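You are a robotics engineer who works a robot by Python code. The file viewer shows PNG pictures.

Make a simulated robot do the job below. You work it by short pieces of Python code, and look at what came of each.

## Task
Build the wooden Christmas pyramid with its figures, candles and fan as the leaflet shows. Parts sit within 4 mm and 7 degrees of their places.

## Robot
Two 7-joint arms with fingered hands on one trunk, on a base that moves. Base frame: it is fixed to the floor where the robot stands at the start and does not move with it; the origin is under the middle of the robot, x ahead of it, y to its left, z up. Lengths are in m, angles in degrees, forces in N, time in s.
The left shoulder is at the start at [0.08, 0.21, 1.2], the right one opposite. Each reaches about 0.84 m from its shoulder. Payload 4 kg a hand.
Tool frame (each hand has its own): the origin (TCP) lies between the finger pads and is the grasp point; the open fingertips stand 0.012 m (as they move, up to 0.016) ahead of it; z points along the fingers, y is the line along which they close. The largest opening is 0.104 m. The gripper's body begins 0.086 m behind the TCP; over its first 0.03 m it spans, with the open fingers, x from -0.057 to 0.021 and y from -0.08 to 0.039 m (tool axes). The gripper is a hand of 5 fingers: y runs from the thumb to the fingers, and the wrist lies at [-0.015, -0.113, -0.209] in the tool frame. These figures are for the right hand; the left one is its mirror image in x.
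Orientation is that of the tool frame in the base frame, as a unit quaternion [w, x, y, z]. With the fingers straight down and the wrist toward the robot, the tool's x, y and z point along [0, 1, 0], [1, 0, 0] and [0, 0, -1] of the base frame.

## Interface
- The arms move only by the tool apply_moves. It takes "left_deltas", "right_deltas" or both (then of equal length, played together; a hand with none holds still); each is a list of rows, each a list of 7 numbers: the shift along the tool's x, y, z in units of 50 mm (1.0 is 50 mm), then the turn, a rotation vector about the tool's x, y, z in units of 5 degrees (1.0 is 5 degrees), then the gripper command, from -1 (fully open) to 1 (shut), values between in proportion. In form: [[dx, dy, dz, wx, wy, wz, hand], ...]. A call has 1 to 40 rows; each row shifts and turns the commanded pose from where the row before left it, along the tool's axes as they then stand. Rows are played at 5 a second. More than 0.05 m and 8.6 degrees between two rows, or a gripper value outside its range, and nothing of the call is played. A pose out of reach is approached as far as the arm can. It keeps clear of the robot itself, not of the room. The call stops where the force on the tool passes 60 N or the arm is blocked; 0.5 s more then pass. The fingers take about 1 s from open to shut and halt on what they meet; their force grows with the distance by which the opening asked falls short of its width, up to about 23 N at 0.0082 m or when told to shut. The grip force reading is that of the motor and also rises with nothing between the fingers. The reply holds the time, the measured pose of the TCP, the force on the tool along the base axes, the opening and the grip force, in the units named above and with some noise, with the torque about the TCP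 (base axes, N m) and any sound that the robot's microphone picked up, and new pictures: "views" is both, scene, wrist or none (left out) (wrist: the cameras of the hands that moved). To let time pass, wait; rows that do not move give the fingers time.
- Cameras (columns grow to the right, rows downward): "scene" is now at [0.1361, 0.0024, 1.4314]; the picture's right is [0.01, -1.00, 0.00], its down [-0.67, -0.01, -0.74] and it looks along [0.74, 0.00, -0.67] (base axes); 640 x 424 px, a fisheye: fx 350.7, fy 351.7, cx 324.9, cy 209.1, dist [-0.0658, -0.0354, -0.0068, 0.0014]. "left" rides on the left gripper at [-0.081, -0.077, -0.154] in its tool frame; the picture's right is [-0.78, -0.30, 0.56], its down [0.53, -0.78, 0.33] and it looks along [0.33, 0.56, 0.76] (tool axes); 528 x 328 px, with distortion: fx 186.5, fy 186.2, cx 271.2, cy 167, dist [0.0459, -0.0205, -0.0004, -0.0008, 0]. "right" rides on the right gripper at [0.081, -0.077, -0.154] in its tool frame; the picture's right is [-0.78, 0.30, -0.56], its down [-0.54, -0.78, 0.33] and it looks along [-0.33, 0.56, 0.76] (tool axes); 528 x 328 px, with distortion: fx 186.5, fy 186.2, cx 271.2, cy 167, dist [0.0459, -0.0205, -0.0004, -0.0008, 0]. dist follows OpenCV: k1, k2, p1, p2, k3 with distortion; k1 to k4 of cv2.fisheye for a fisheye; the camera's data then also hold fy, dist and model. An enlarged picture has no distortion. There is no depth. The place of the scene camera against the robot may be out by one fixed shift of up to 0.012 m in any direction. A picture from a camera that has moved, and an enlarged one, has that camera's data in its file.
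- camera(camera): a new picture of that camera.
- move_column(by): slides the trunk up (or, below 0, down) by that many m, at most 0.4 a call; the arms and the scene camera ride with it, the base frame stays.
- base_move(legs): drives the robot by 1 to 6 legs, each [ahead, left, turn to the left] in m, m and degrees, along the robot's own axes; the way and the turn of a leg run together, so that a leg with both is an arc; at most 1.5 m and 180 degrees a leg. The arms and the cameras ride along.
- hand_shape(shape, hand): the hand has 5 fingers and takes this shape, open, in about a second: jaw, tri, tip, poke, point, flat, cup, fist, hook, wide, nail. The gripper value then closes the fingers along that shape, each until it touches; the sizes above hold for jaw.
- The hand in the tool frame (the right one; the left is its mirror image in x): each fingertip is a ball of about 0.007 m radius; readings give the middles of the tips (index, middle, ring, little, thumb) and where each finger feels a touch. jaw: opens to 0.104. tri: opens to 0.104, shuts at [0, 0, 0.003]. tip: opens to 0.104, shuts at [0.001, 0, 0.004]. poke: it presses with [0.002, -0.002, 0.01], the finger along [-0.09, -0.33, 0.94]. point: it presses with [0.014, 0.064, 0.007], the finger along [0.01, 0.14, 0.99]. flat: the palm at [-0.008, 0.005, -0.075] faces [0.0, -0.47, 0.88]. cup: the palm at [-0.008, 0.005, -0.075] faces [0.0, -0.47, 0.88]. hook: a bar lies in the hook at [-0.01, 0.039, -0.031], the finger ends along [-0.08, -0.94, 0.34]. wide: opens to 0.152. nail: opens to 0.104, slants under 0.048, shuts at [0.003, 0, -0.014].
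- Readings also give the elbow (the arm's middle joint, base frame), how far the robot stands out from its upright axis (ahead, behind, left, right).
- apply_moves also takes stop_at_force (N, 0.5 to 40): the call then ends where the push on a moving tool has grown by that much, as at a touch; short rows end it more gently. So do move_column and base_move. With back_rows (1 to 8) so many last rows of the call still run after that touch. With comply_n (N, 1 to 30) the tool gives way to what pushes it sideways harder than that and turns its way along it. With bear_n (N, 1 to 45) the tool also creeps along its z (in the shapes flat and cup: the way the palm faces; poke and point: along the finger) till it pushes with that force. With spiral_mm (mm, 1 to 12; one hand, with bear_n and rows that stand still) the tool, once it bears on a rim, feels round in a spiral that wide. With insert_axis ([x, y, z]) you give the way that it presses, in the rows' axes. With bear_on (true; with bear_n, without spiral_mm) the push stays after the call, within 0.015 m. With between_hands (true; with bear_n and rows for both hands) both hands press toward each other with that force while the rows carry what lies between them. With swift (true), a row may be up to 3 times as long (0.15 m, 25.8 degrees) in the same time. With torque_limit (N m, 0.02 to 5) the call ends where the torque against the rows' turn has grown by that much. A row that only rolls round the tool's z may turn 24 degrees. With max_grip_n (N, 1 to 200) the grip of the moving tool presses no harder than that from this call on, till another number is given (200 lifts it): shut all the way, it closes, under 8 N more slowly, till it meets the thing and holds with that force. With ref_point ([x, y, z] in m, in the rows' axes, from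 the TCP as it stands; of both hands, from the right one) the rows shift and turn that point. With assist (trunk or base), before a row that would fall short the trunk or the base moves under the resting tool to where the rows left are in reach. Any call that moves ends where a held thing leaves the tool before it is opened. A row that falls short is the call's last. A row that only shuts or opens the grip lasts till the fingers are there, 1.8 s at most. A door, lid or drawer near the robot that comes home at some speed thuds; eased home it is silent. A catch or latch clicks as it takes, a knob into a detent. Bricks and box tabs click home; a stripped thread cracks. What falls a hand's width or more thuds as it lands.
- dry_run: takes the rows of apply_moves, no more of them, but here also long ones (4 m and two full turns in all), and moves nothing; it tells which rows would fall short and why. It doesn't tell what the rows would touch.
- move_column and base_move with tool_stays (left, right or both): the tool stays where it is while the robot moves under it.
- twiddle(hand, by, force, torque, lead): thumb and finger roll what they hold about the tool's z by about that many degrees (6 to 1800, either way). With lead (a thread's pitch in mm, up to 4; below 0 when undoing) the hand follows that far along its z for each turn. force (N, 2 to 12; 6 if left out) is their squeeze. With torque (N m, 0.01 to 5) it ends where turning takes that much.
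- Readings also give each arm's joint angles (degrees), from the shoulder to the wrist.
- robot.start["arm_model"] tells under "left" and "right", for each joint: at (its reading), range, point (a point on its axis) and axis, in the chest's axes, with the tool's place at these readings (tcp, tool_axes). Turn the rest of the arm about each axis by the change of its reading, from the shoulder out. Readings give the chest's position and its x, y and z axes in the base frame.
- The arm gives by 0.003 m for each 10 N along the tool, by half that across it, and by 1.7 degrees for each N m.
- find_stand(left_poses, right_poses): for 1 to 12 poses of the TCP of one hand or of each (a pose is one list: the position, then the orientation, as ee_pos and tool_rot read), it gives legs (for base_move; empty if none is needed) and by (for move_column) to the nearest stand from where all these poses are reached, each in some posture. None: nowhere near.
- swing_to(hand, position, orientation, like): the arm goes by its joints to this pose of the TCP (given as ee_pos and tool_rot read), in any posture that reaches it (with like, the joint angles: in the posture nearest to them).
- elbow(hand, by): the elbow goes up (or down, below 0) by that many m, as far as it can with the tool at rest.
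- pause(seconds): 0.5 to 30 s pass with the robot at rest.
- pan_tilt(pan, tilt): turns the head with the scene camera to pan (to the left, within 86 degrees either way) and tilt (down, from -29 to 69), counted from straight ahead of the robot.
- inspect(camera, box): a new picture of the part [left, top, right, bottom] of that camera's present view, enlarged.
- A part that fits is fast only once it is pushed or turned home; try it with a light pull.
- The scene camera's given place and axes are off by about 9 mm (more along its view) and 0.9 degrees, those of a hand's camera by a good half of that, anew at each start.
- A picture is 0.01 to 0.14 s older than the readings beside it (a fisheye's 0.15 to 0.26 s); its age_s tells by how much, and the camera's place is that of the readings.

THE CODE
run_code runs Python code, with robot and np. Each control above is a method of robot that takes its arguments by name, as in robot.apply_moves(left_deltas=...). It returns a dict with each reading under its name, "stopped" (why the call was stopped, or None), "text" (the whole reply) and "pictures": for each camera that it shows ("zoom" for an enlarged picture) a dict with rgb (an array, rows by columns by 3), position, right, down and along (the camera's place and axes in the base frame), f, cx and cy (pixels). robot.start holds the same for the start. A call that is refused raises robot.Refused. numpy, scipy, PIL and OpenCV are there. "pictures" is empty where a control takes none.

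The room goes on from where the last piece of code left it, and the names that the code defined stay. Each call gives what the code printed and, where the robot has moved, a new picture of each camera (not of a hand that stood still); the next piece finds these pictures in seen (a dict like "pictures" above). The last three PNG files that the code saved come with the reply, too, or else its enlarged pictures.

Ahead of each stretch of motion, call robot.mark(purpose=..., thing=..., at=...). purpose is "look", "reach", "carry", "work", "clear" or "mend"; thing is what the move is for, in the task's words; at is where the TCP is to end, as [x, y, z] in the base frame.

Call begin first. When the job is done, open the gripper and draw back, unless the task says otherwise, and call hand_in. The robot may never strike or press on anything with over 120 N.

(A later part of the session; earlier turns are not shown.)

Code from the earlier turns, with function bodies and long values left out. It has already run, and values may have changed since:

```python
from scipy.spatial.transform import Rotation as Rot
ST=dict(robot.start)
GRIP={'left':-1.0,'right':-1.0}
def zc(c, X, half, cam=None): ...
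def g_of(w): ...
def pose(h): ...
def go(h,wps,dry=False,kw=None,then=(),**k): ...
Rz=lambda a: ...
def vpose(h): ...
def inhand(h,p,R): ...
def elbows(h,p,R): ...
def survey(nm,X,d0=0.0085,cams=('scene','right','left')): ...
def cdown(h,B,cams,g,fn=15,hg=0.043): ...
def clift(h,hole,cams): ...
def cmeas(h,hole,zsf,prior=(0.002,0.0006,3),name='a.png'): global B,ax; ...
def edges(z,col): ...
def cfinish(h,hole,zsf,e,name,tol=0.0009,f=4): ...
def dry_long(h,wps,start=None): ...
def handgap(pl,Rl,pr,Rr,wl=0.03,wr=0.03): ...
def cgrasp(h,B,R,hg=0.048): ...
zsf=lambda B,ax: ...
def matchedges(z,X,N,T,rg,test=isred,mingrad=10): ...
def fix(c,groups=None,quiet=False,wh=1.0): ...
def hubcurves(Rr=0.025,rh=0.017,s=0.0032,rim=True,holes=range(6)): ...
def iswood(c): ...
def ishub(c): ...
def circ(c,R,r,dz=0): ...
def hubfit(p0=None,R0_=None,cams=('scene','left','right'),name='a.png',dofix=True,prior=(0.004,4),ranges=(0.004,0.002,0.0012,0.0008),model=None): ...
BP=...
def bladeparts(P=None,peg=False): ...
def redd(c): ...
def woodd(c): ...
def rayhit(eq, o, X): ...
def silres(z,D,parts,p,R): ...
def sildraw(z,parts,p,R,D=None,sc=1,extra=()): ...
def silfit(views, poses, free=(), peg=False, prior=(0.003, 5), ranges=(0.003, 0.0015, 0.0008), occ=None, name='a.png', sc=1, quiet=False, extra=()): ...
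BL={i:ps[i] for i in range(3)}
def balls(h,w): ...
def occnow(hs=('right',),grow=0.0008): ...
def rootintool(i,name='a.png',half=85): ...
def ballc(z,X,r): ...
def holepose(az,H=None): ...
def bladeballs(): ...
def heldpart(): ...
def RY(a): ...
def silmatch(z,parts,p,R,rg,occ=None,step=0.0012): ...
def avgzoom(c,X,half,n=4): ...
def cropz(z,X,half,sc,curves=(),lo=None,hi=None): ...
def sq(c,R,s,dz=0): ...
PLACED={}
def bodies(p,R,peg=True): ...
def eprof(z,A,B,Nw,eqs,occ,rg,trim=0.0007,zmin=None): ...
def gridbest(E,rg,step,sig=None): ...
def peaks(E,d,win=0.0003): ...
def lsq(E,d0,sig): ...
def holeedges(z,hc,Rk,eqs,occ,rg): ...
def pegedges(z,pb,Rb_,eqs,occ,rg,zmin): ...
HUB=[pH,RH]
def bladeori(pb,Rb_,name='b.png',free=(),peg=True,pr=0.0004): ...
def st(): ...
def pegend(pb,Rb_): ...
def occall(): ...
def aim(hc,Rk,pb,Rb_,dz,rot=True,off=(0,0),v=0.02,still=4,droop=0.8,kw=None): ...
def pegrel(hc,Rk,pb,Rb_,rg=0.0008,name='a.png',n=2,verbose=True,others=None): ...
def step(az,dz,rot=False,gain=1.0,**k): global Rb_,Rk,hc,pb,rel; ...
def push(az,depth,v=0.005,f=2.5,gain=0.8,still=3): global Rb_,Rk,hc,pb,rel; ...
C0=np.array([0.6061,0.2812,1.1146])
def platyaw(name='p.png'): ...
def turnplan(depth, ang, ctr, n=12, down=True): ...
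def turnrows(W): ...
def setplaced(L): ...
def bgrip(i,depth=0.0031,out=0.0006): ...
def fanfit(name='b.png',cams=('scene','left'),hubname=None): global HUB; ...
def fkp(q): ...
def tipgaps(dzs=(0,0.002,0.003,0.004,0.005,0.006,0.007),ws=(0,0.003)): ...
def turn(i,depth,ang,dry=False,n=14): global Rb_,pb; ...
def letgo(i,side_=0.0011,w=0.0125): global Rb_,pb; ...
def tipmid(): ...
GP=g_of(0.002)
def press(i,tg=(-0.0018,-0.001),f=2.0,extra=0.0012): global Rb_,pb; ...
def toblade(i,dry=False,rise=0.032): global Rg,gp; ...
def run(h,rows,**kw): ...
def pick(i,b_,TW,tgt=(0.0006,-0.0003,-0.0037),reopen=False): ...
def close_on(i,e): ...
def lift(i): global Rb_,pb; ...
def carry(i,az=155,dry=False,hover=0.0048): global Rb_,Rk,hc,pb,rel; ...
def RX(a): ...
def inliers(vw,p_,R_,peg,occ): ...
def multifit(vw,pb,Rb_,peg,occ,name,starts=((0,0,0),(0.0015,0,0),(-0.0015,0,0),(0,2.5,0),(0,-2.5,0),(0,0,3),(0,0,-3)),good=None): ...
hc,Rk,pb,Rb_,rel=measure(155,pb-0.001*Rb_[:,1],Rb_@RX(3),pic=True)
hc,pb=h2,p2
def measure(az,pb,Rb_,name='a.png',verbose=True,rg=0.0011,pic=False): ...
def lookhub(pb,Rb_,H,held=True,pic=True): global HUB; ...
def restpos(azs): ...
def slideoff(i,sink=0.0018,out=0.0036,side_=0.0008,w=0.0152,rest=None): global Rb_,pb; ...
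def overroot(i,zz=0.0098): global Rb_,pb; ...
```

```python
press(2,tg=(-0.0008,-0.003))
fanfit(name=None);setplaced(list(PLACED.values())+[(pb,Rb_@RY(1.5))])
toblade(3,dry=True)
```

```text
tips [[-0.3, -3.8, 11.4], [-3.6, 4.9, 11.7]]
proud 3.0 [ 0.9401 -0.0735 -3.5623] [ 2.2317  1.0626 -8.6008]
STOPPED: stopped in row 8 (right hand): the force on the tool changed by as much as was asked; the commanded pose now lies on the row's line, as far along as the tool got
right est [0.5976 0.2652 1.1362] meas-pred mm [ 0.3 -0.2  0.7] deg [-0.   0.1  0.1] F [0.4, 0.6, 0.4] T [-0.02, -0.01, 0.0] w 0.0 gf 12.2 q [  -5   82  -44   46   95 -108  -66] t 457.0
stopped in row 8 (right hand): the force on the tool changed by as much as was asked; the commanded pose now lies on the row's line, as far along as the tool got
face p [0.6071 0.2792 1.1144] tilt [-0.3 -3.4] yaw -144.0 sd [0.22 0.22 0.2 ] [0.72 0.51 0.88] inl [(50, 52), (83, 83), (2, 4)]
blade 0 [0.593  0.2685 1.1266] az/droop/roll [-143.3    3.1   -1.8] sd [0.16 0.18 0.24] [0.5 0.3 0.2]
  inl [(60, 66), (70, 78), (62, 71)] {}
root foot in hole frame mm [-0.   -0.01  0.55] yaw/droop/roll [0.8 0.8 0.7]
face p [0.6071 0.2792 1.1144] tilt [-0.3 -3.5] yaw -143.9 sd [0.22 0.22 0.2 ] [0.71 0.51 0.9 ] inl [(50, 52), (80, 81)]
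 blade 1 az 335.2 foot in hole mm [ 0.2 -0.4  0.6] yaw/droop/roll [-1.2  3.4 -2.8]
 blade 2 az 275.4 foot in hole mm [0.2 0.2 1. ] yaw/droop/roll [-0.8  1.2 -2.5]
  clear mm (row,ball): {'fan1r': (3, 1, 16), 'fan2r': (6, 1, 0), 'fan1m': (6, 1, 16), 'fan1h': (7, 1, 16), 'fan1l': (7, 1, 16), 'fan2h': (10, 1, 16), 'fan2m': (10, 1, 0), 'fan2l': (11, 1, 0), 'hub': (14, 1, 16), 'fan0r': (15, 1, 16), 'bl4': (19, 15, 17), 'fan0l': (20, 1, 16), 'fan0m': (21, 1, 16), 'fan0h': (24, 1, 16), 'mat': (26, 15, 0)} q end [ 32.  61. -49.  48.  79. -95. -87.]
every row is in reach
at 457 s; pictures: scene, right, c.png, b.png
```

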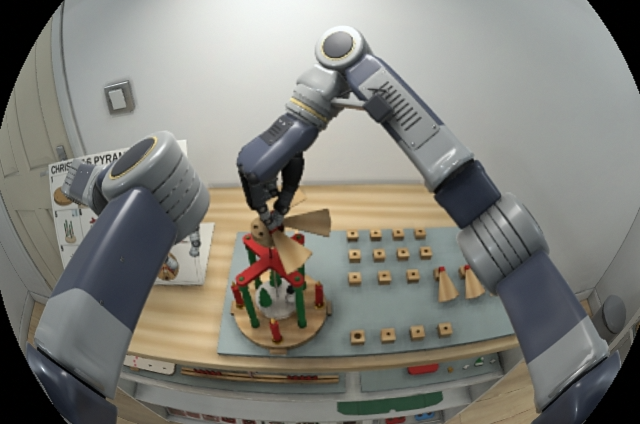

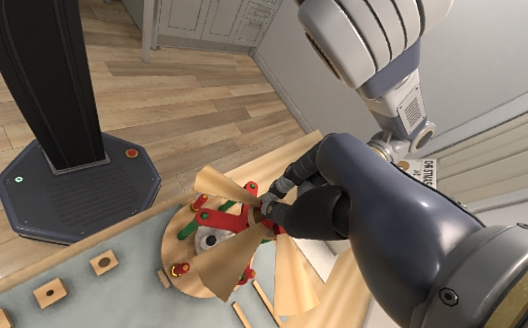

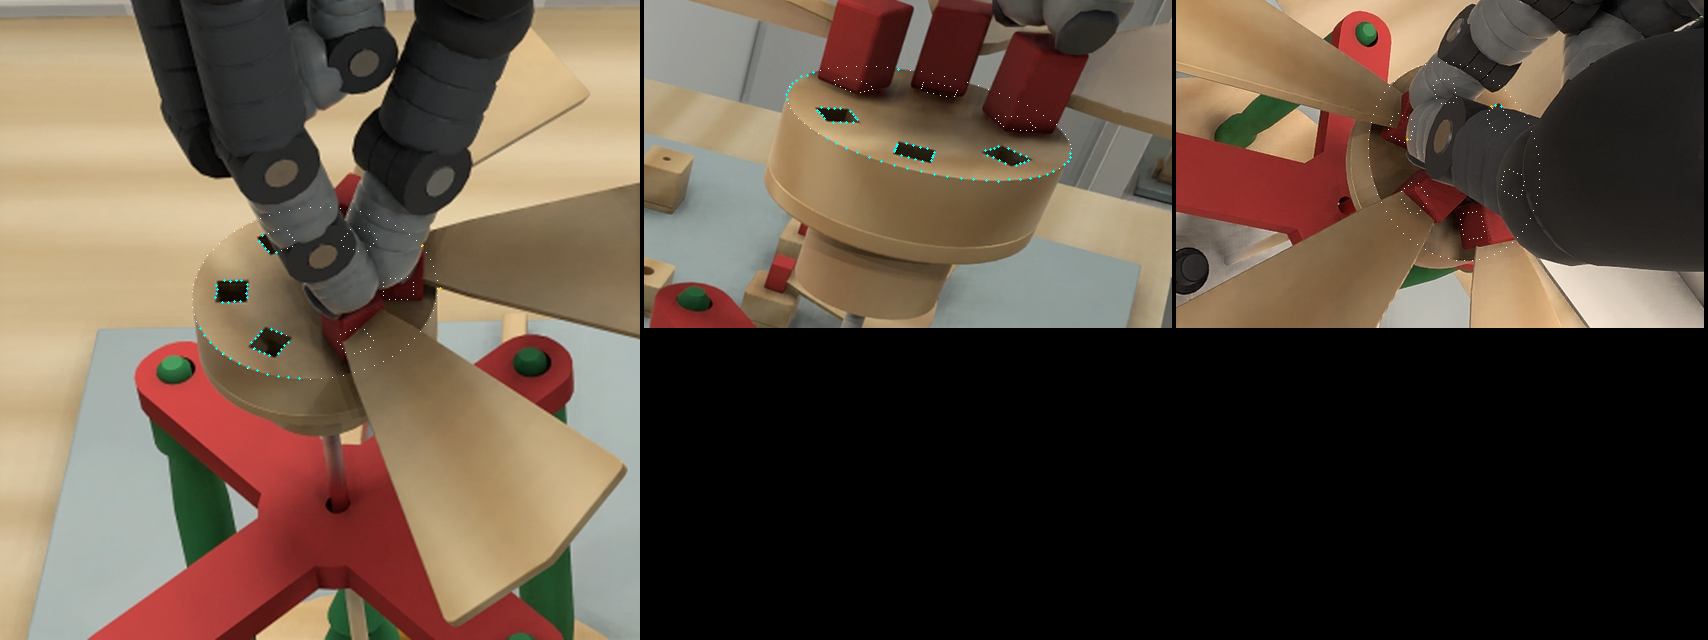

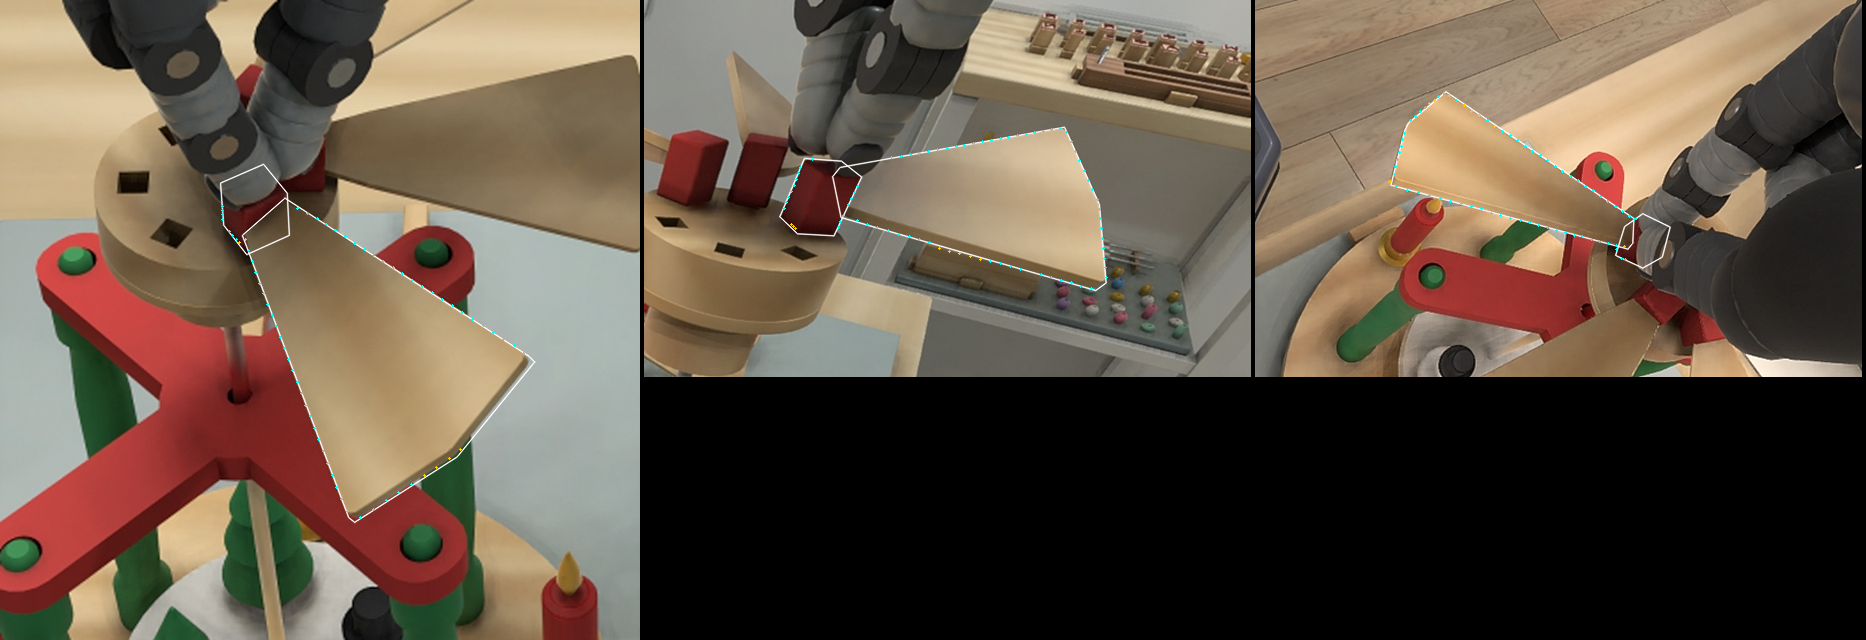

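```python
import inspect as _ins
print(BL[3],BL[4],BL[5])
print(toblade(3,dry=True))
```

```text
(array([ 0.6851, -0.0401,  0.9231]), array([[-0.9979,  0.0498, -0.0418],
       [-0.0497, -0.9988, -0.0028],
       [-0.0418, -0.0007,  0.9991]])) (array([ 0.688 , -0.1   ,  0.9232]), array([[-0.9979,  0.0498, -0.0418],
       [-0.0497, -0.9988, -0.0028],
       [-0.0418, -0.0007,  0.9991]])) (array([ 0.6909, -0.1599,  0.9233]), array([[-0.9979,  0.0498, -0.0418],
       [-0.0497, -0.9988, -0.0028],
       [-0.0418, -0.0007,  0.9991]]))
  clear mm (row,ball): {'fan1r': (3, 1, 16), 'fan2r': (6, 1, 0), 'fan1m': (6, 1, 16), 'fan1h': (7, 1, 16), 'fan1l': (7, 1, 16), 'fan2h': (10, 1, 16), 'fan2m': (10, 1, 0), 'fan2l': (11, 1, 0), 'hub': (14, 1, 16), 'fan0r': (15, 1, 16), 'bl4': (19, 15, 17), 'fan0l': (20, 1, 16), 'fan0m': (21, 1, 16), 'fan0h': (24, 1, 16), 'mat': (26, 15, 0)} q end [ 32.  61. -49.  48.  79. -95. -87.]
every row is in reach
None
at 457 s; pictures: scene
```

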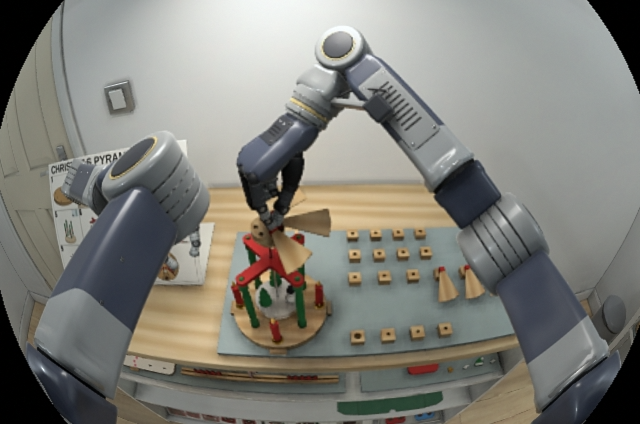

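```python
b_,TW=toblade(3)
fix('left',quiet=True);fanfit()
```

```text
clear mm (row,ball): {'fan1r': (3, 1, 16), 'fan2r': (6, 1, 0), 'fan1m': (6, 1, 16), 'fan1h': (7, 1, 16), 'fan1l': (7, 1, 16), 'fan2h': (10, 1, 16), 'fan2m': (10, 1, 0), 'fan2l': (11, 1, 0), 'hub': (14, 1, 16), 'fan0r': (15, 1, 16), 'bl4': (19, 15, 17), 'fan0l': (20, 1, 16), 'fan0m': (21, 1, 16), 'fan0h': (24, 1, 16), 'mat': (26, 15, 0)} q end [ 32.  61. -49.  48.  79. -95. -87.]
every row is in reach
  >> left_mean force: [-0.26, -0.19, -0.11]
  >> right_mean force: [0.13, -0.05, -0.01]
right est [ 0.6847 -0.0401  0.9319] meas-pred mm [-0.6 -0.5 -0.1] deg [0.2 0.2 0.1] F [0.0, -1.4, 0.4] T [0.0, 0.01, -0.02] w 0.0237 gf 0.1 q [ 34  62 -51  50  81 -95 -86] t 461.5
None
blade 0 [ 0.6849 -0.0403  0.9231] az/droop/roll [-177.3    2.8    0.3] sd [0.14 0.15 0.27] [0.5 0.3 0.2]
  inl [(80, 89), (74, 84)] {}
tips in blade frame mm [[-0.1, -18.9, 6.5], [0.0, 18.1, 7.3]]
face p [0.6057 0.2781 1.1145] tilt [-1.  -3.6] yaw -143.6 sd [0.17 0.18 0.14] [0.49 0.42 0.76] inl [(70, 70), (96, 110)]
 blade 1 az 336.6 foot in hole mm [0.3 0.1 0.7] yaw/droop/roll [-0.1  2.5  0.3]
 blade 2 az 276.6 foot in hole mm [0.3 0.2 1. ] yaw/droop/roll [-0.   2.6 -1.8]
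 blade 3 az 216.4 foot in hole mm [ 0.4 -0.   0.7] yaw/droop/roll [0.1 2.6 0.5]
at 462 s; pictures: scene, right, a.png, b.png
```

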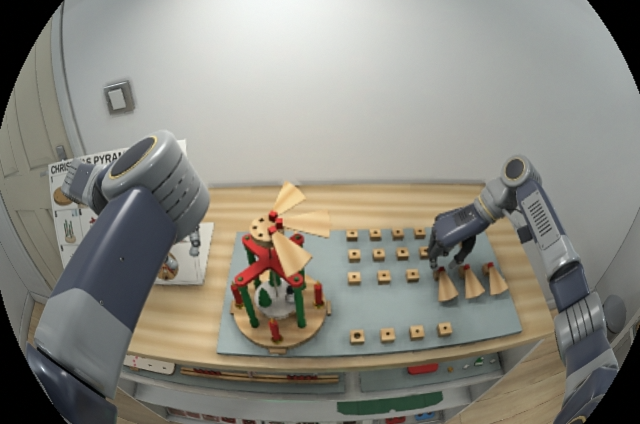

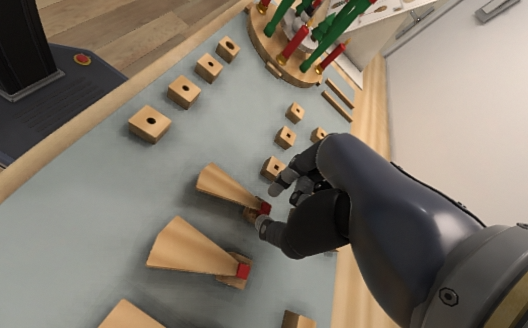

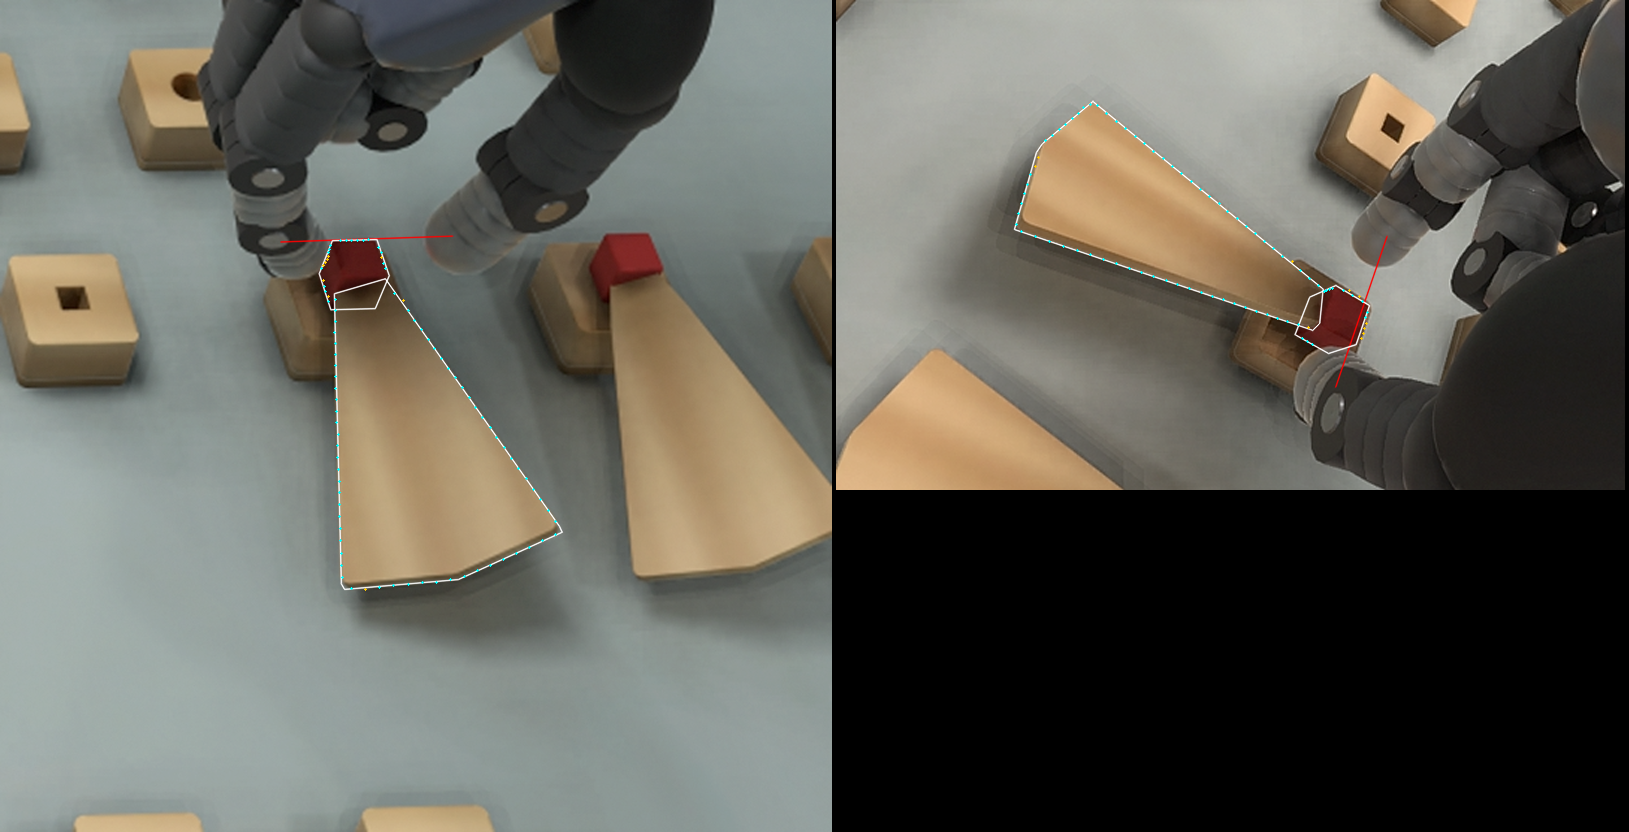

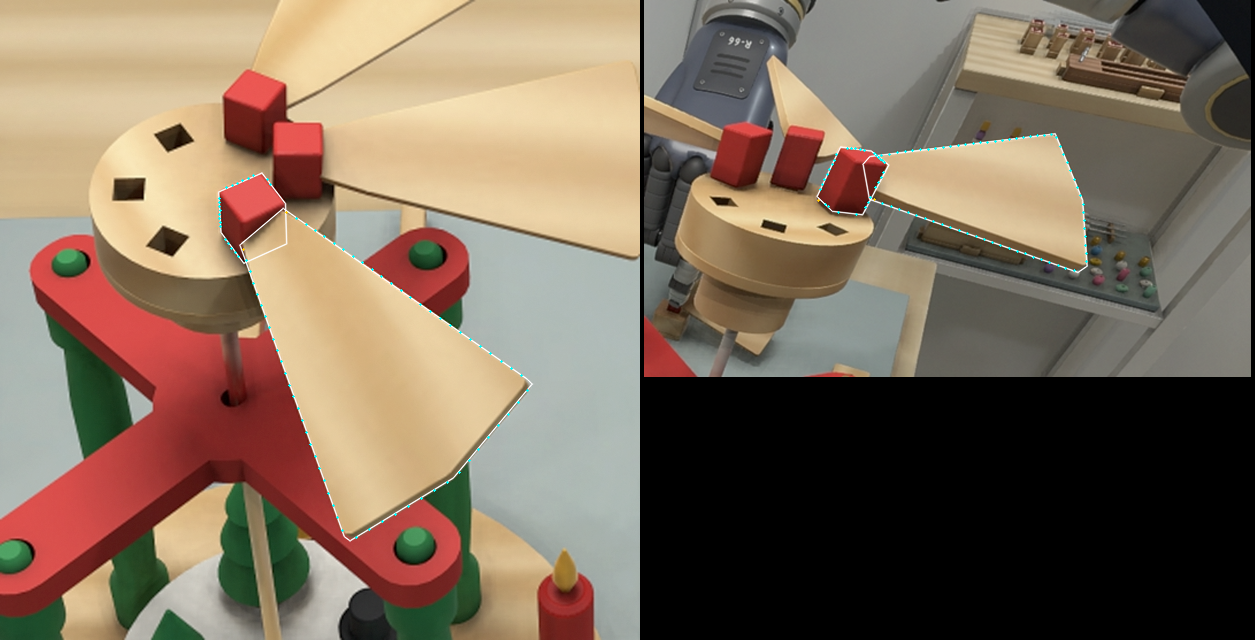

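```python
b2=pick(3,b_,TW)
print(b2)
```

```text
>> left_mean force: [0.33, -0.06, 0.09]
  >> right_mean force: [-0.06, 0.23, -0.19]
right est [ 0.685  -0.0404  0.9213] meas-pred mm [ 1.2 -0.4  0.1] deg [0.2 0.1 0.1] F [-0.5, -1.1, -0.9] T [0.01, -0.01, 0.01] w 0.0142 gf 0.1 q [ 34  62 -53  48  82 -93 -87] t 462.9
blade 0 [ 0.6852 -0.0398  0.9223] az/droop/roll [-177.2    2.9    0.3] sd [0.17 0.18 0.29] [0.5 0.4 0.2]
  inl [(75, 76), (61, 78)] {}
tips in blade frame mm [[1.5, -16.7, -4.5], [-0.5, 14.5, -2.6]]
left to correct [ 0.6  0.8 -0.1]
  >> left_mean force: [-0.28, 0.04, 0.2]
  >> right_mean force: [1.53, 0.65, -0.04]
right est [ 0.6845 -0.0407  0.9209] meas-pred mm [-0.4  0.9 -1. ] deg [0.1 0.  0. ] F [1.1, 0.4, -0.1] T [-0.01, -0.01, -0.01] w 0.0113 gf 11.9 q [ 34  61 -53  49  82 -93 -87] t 464.6
  touch [[0.0024, 0.0051, 0.0029], None, None, None, [0.0017, -0.0044, 0.0017]] tips [[0.0027, 0.0086, 0.0029], [-0.0085, -0.0027, -0.0556], [0.0012, -0.0113, 0.0022]]
blade 0 [ 0.6854 -0.0402  0.9231] az/droop/roll [-174.7    1.6    0.1] sd [0.16 0.24 0.31] [0.5 0.4 0.3]
  inl [(57, 67), (66, 69)] {}
tips in blade frame mm [[2.4, -10.2, -4.5], [1.7, 9.7, -3.9]]
(array([ 0.6854, -0.0402,  0.9231]), array([[-0.9952,  0.0931, -0.0285],
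       [-0.0931, -0.9957, -0.0009],
       [-0.0285,  0.0017,  0.9996]]))
at 465 s; pictures: scene, right, a.png
```

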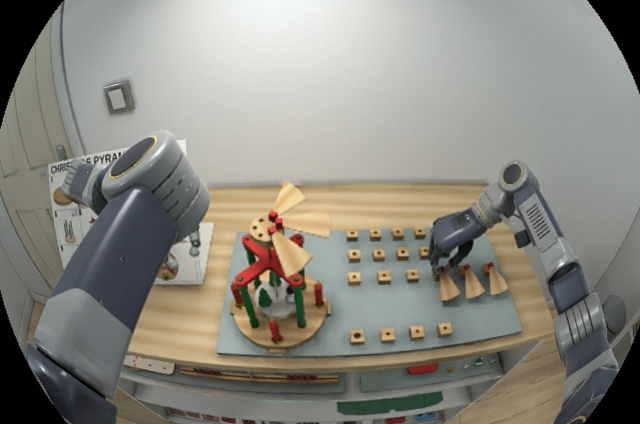

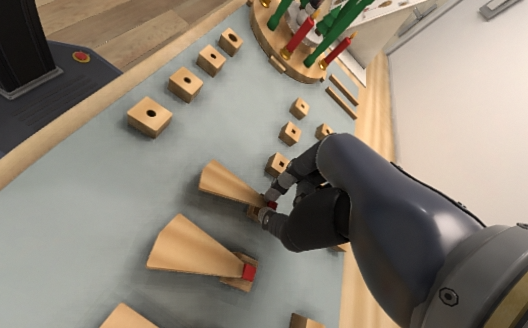

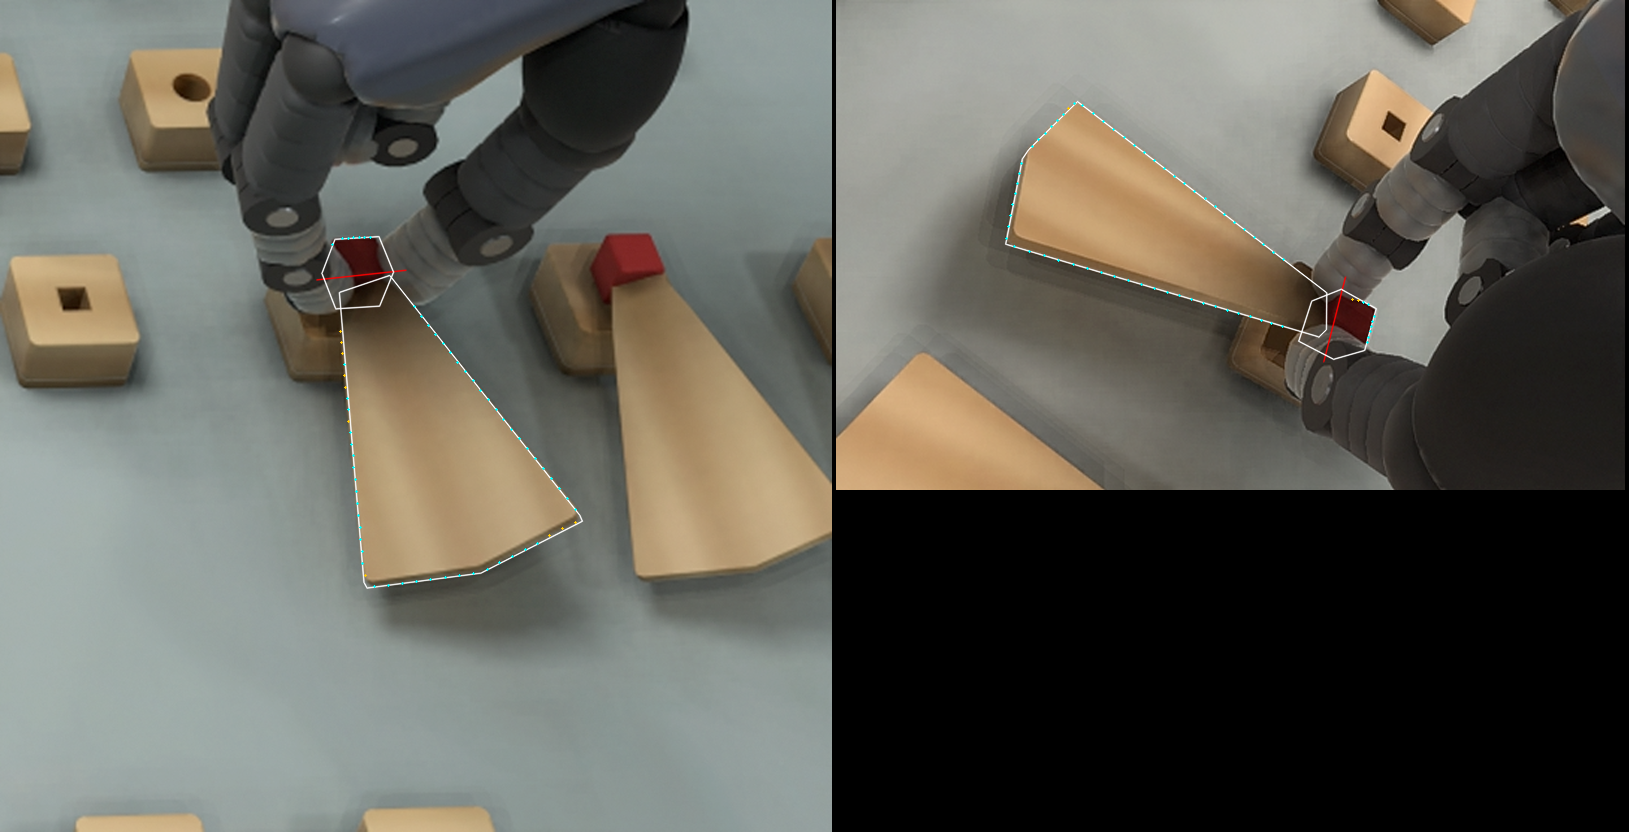

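```python
r=lift(3)
print(r)
print(carry(3,dry=True))
```

```text
>> left_mean force: [0.14, -0.01, 0.0]
  >> right_mean force: [-0.21, 0.71, 0.23]
right est [ 0.685  -0.0404  0.9658] meas-pred mm [ 1.5  0.8 -0.2] deg [0.  0.1 0. ] F [0.2, 0.0, 0.2] T [-0.02, 0.0, 0.03] w 0.0098 gf 11.7 q [ 34  65 -51  52  83 -97 -83] t 466.4
  touch [[0.0018, 0.005, 0.0024], None, None, None, [0.0009, -0.0049, 0.0023]] tips [[0.0027, 0.0086, 0.0029], [-0.0088, -0.0017, -0.0592], [0.0011, -0.0116, 0.0028]]
right fix holes 5 res 0.18 edges None corr [ 0.6 -0.8 -0.9] [ 0.08  0.09 -0.06]
blade 0 [ 0.6851 -0.0408  0.969 ] az/droop/roll [-174.5    2.1   -0.9] sd [0.15 0.24 0.33] [0.6 0.4 0.3]
  inl [(63, 65), (66, 70)] {}
tips in blade frame [[1.5, -10.3, -4.6], [0.8, 9.9, -4.3]]
{'stopped': None, 'text': "t: 466.4\nleft_ee_pos: [0.6128, 0.4401, 1.0293]\nleft_tool_rot: [0.128, 0.869, 0.371, -0.301]\nleft_force: [-0.4, -0.3, 0.0]\nleft_mean force: [0.14, -0.01, 0.0]\nleft_ft_torque: [0.01, 0.01, 0.01]\nleft_gripper_width: 0.0262\nleft_gripper_force: 0.1\nleft_shape: tri\nleft_fingertips: [[-0.009, 0.0214, 0.0039], [0.0074, 0.0206, 0.004], [0.0248, -0.0065, -0.0555], [0.037, -0.0075, -0.0616], [-0.0001, -0.0217, 0.0029]]\nleft_joint angles: [-2.9, 92.5, 108.1, 63.9, -68.8, -115.7, -87.2]\nleft_elbow: [0.4975, 0.3603, 1.2668]\nright_ee_pos: [0.6857, -0.0403, 0.9655]\nright_tool_rot: [-0.002, -0.026, 1.0, 0.002]\nright_force: [0.2, 0.0, 0.2]\nright_mean force: [-0.21, 0.71, 0.23]\nright_ft_torque: [-0.02, 0.0, 0.03]\nright_gripper_width: 0.0098\nright_gripper_force: 11.7\nright_shape: tip\nright_fingertips: [[0.0027, 0.0086, 0.0029], [-0.0088, -0.0017, -0.0592], [-0.0253, -0.0043, -0.0659], [-0.0373, -0.006, -0.0713], [0.0011, -0.0116, 0.0028]]\nright_touch: [[0.0018, 0.005, 0.0024], -, -, -, [0.0009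, -0.0049, 0.0023]]\nright_joint angles: [34.5, 64.8, -51.2, 51.5, 83.3, -97.4, -82.9]\nright_elbow: [0.4129, -0.1905, 1.1132]\nright joints allow a turn about the tool's z of: [160.0, -50.0]\ntrunk travel left (down, up): [-0.625, 0.215]\nrobot x, y, heading: [0.1172, 0.182, 0.4]\nstands out: [0.627, 0.27, 0.492, 0.447]\nchest position: [0.1225, 0.1819, 1.249]\nchest axes: [[1.0, 0.0064, -0.0035], [-0.0064, 1.0, 0.0003], [0.0035, -0.0002, 1.0]]\nhead pan, tilt: [0.4, 41.9]", 't': 466.4, 'left_ee_pos': [0.6128, 0.4401, 1.0293], 'left_tool_rot': [0.128, 0.869, 0.371, -0.301], 'left_force': [-0.4, -0.3, 0.0], 'left_mean force': [0.14, -0.01, 0.0], 'left_ft_torque': [0.01, 0.01, 0.01], 'left_gripper_width': 0.0262, 'left_gripper_force': 0.1, 'left_shape': 'tri', 'left_fingertips': [[-0.009, 0.0214, 0.0039], [0.0074, 0.0206, 0.004], [0.0248, -0.0065, -0.0555], [0.037, -0.0075, -0.0616], [-0.0001, -0.0217, 0.0029]], 'left_joint angles': [-2.9, 92.5, 108.1, 63.9, -68.8, -115.7, -87.2], 'left_elbow': [0.4975, 0.3603, 1.2668], 'right_ee_pos': [0.6857, -0.0403, 0.9655], 'right_tool_rot': [-0.002, -0.026, 1.0, 0.002], 'right_force': [0.2, 0.0, 0.2], 'right_mean force': [-0.21, 0.71, 0.23], 'right_ft_torque': [-0.02, 0.0, 0.03], 'right_gripper_width': 0.0098, 'right_gripper_force': 11.7, 'right_shape': 'tip', 'right_fingertips': [[0.0027, 0.0086, 0.0029], [-0.0088, -0.0017, -0.0592], [-0.0253, -0.0043, -0.0659], [-0.0373, -0.006, -0.0713], [0.0011, -0.0116, 0.0028]], 'right_touch': [[0.0018, 0.005, 0.0024], None, None, None, [0.0009, -0.0049, 0.0023]], 'right_joint angles': [34.5, 64.8, -51.2, 51.5, 83.3, -97.4, -82.9], 'right_elbow': [0.4129, -0.1905, 1.1132], "right joints allow a turn about the tool's z of": [160.0, -50.0], 'trunk travel left (down, up)': [-0.625, 0.215], 'robot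 x, y, heading': [0.1172, 0.182, 0.4], 'stands out': [0.627, 0.27, 0.492, 0.447], 'chest position': [0.1225, 0.1819, 1.249], 'chest axes': [[1.0, 0.0064, -0.0035], [-0.0064, 1.0, 0.0003], [0.0035, -0.0002, 1.0]], 'head pan, tilt': [0.4, 41.9], 'pictures': {}}
  clear mm (row,ball): {'hub': (4, 17, 45), 'fan2r': (4, 17, 16), 'fan2m': (9, 17, 16), 'fan2l': (9, 17, 16), 'fan2h': (10, 17, 16), 'fan1r': (17, 17, 16)} q end [  6.  78. -55.  84.  71. -82.   6.]
every row is in reach
None
at 466 s; pictures: scene, right, a.png
```

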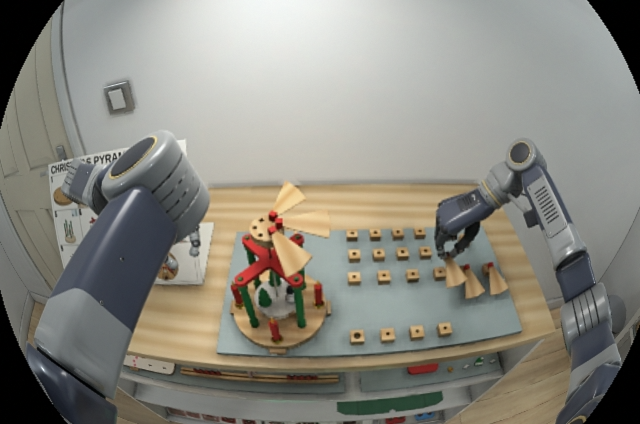

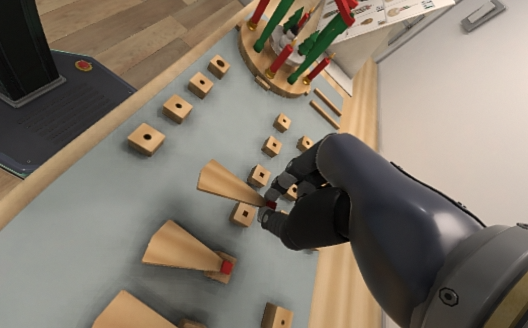

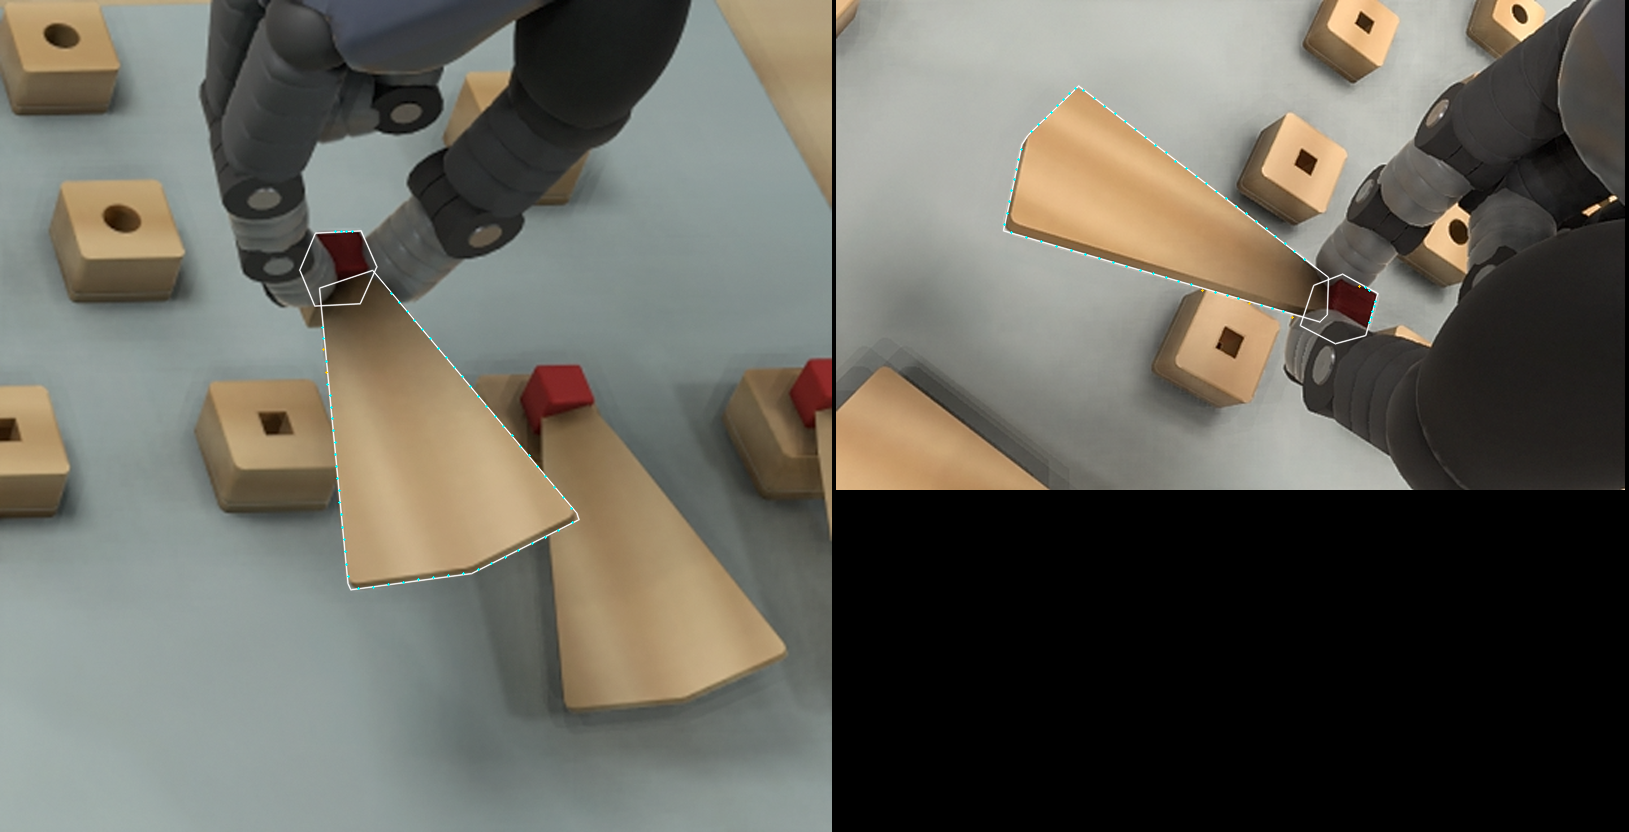

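```python
r=carry(3)
```

```text
clear mm (row,ball): {'hub': (4, 17, 45), 'fan2r': (4, 17, 16), 'fan2m': (9, 17, 16), 'fan2l': (9, 17, 16), 'fan2h': (10, 17, 16), 'fan1r': (17, 17, 16)} q end [  6.  78. -55.  84.  71. -82.   6.]
every row is in reach
  >> left_mean force: [0.05, 0.01, 0.09]
  >> right_mean force: [-0.08, -0.09, 0.02]
right est [0.5913 0.285  1.1376] meas-pred mm [ 0.4  0.7 -3.9] deg [-0.4 -0.2 -0.1] F [-0.3, 0.3, 0.5] T [0.01, 0.02, 0.0] w 0.0098 gf 11.8 q [  7  78 -55  86  70 -83   6] t 471.3
  touch [[0.0018, 0.0048, 0.0034], None, None, None, [0.0024, -0.0057, 0.0018]] tips [[0.0027, 0.0086, 0.0029], [-0.0088, -0.0017, -0.0592], [0.0024, -0.0109, 0.0034]]
None
face p [0.6057 0.2781 1.1145] tilt [-0.8 -3.6] yaw -143.8 sd [0.3  0.36 0.3 ] [0.7  0.95 1.23] inl [(2, 2), (53, 57), (27, 29)]
blade 0 [0.5912 0.2852 1.1398] az/droop/roll [154.   -0.1  -3.4] sd [0.11 0.18 0.12] [0.3 0.2 0.2]
  inl [(76, 77), (85, 99), (66, 67), (49, 55)] {}
  hole [ 0.06 -0.09 -0.17] s+x:-0.04 s-y:0.14 s-x:0.13 s+y:-0.00 l+x:0.09 l-y:0.02 l-x:0.00 l+y:-0.02 r+x:0.03 r+y:0.07
  peg  [ 0.07  0.04 -0.11] sb13:0.01 sb23:-0.01 lv33:0.09 lb23:-0.01 lv00:0.14 rb23:0.04
peg end in hole frame mm [-0.88 -2.31  2.54] sd [0.08 0.1  0.1 ] yaw/droop/roll [-2.2  0.7  0.1]
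at 471 s; pictures: scene, right, c.png, b.png, a.png
```

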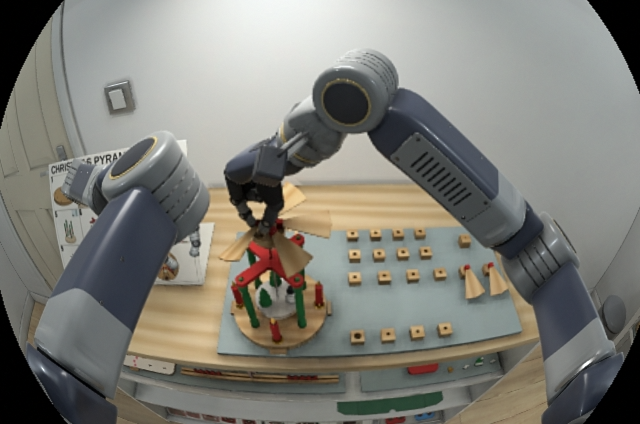

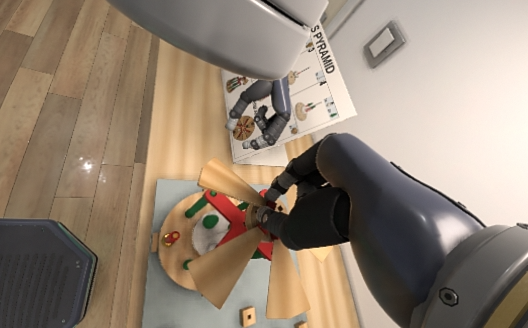

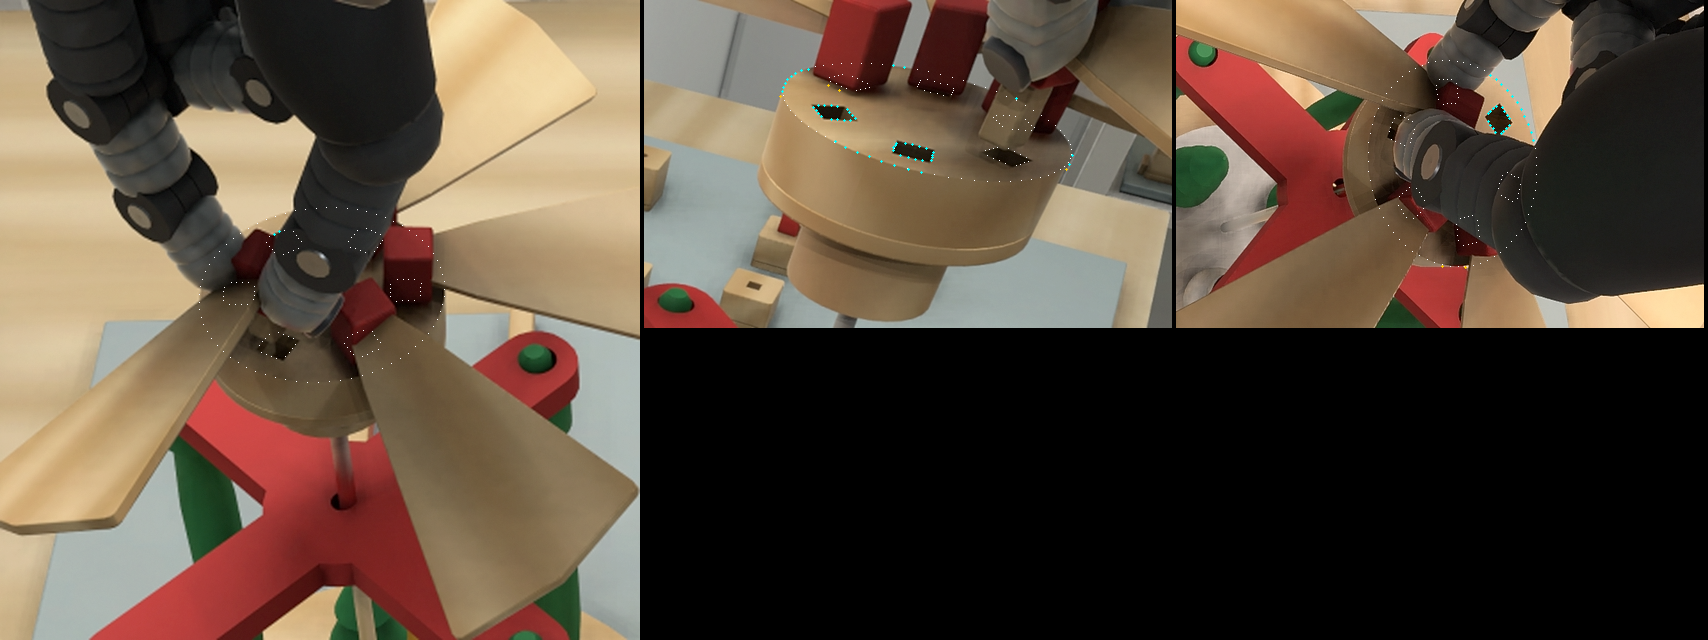

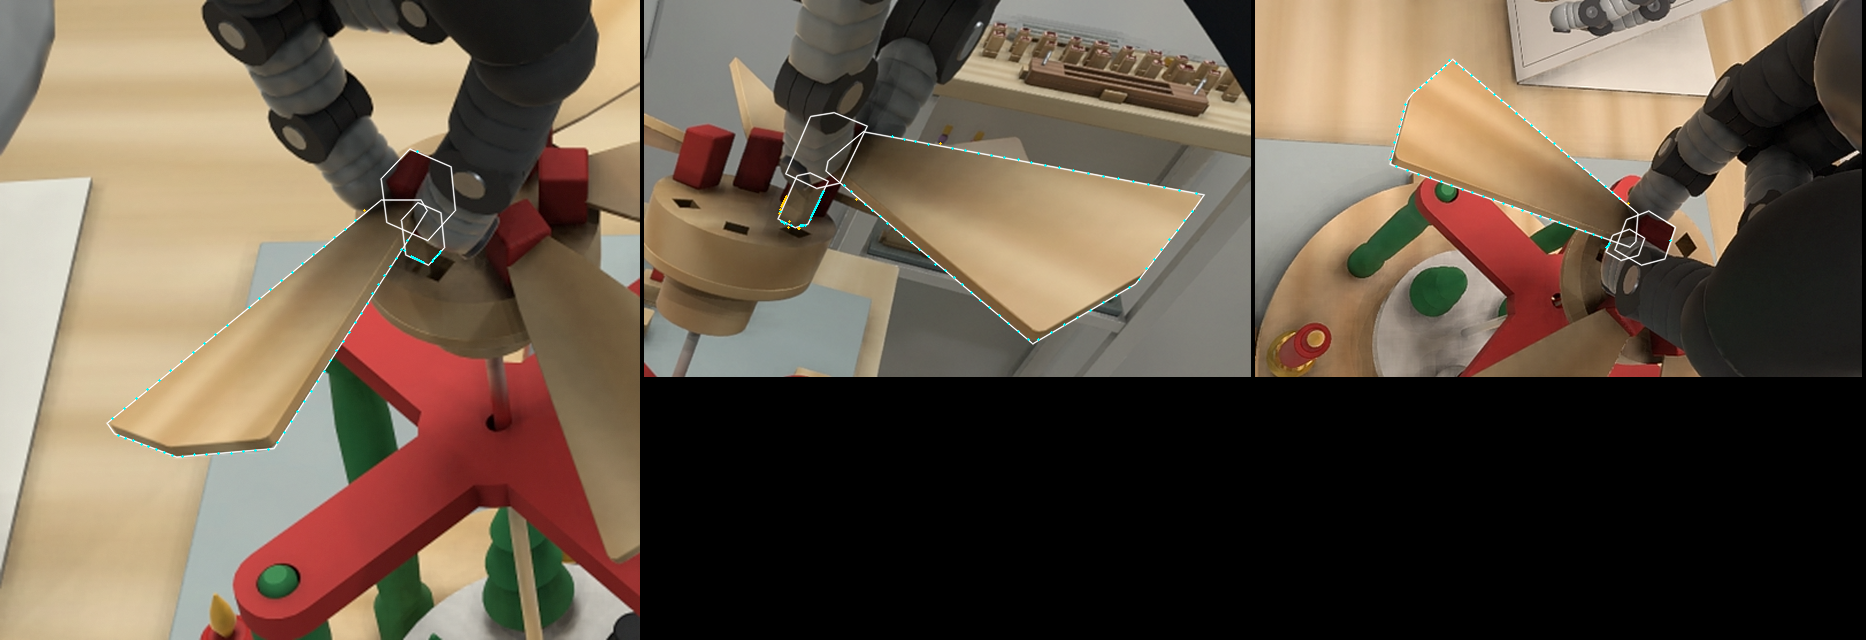

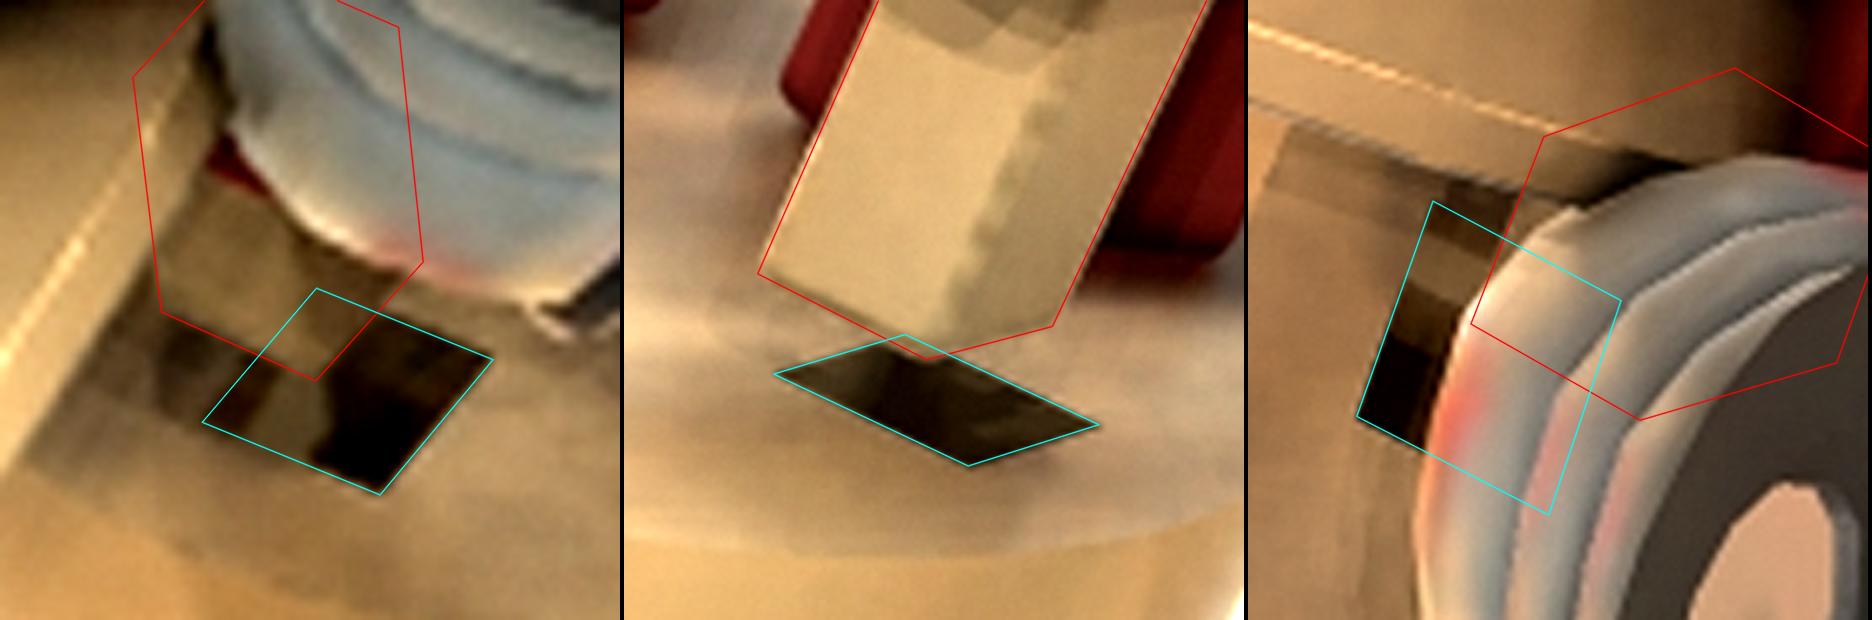

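```python
r=step(155,0.0014,rot=True,still=3)
```

```text
>> left_mean force: [-0.08, 0.12, -0.08]
  >> right_mean force: [0.16, 0.11, -0.4]
right est [0.5891 0.2828 1.1367] meas-pred mm [-1.1 -1.3  0.9] deg [-0.2 -0.2 -0.4] F [-0.7, 0.6, 0.6] T [0.0, -0.02, 0.03] w 0.0098 gf 11.7 q [  8  77 -55  86  71 -83   4] t 472.7
  touch [[0.0018, 0.0051, 0.0029], None, None, None, [0.0019, -0.0055, 0.002]] tips [[0.0027, 0.0086, 0.0029], [-0.0088, -0.0017, -0.0592], [0.0024, -0.0109, 0.0034]]
face p [0.6057 0.2783 1.1145] tilt [-1.  -3.7] yaw -144.1 sd [0.26 0.29 0.26] [0.68 0.83 1.04] inl [(7, 9), (55, 62), (28, 29)]
blade 0 [0.5888 0.2828 1.1393] az/droop/roll [155.8   0.2  -3.9] sd [0.12 0.2  0.14] [0.4 0.2 0.3]
  inl [(72, 76), (94, 103), (65, 77), (47, 51)] {}
peg end in hole frame mm [0.33 0.79 2.53] sd [0.08 0.1  0.07] yaw/droop/roll [-0.1  0.8 -0.1]
cmd [-1.71 -1.68 -1.27] peg [-2.32 -2.31 -0.21] hand [-2.79 -2.61  0.21] tips changed False
at 473 s; pictures: scene, a.png
```

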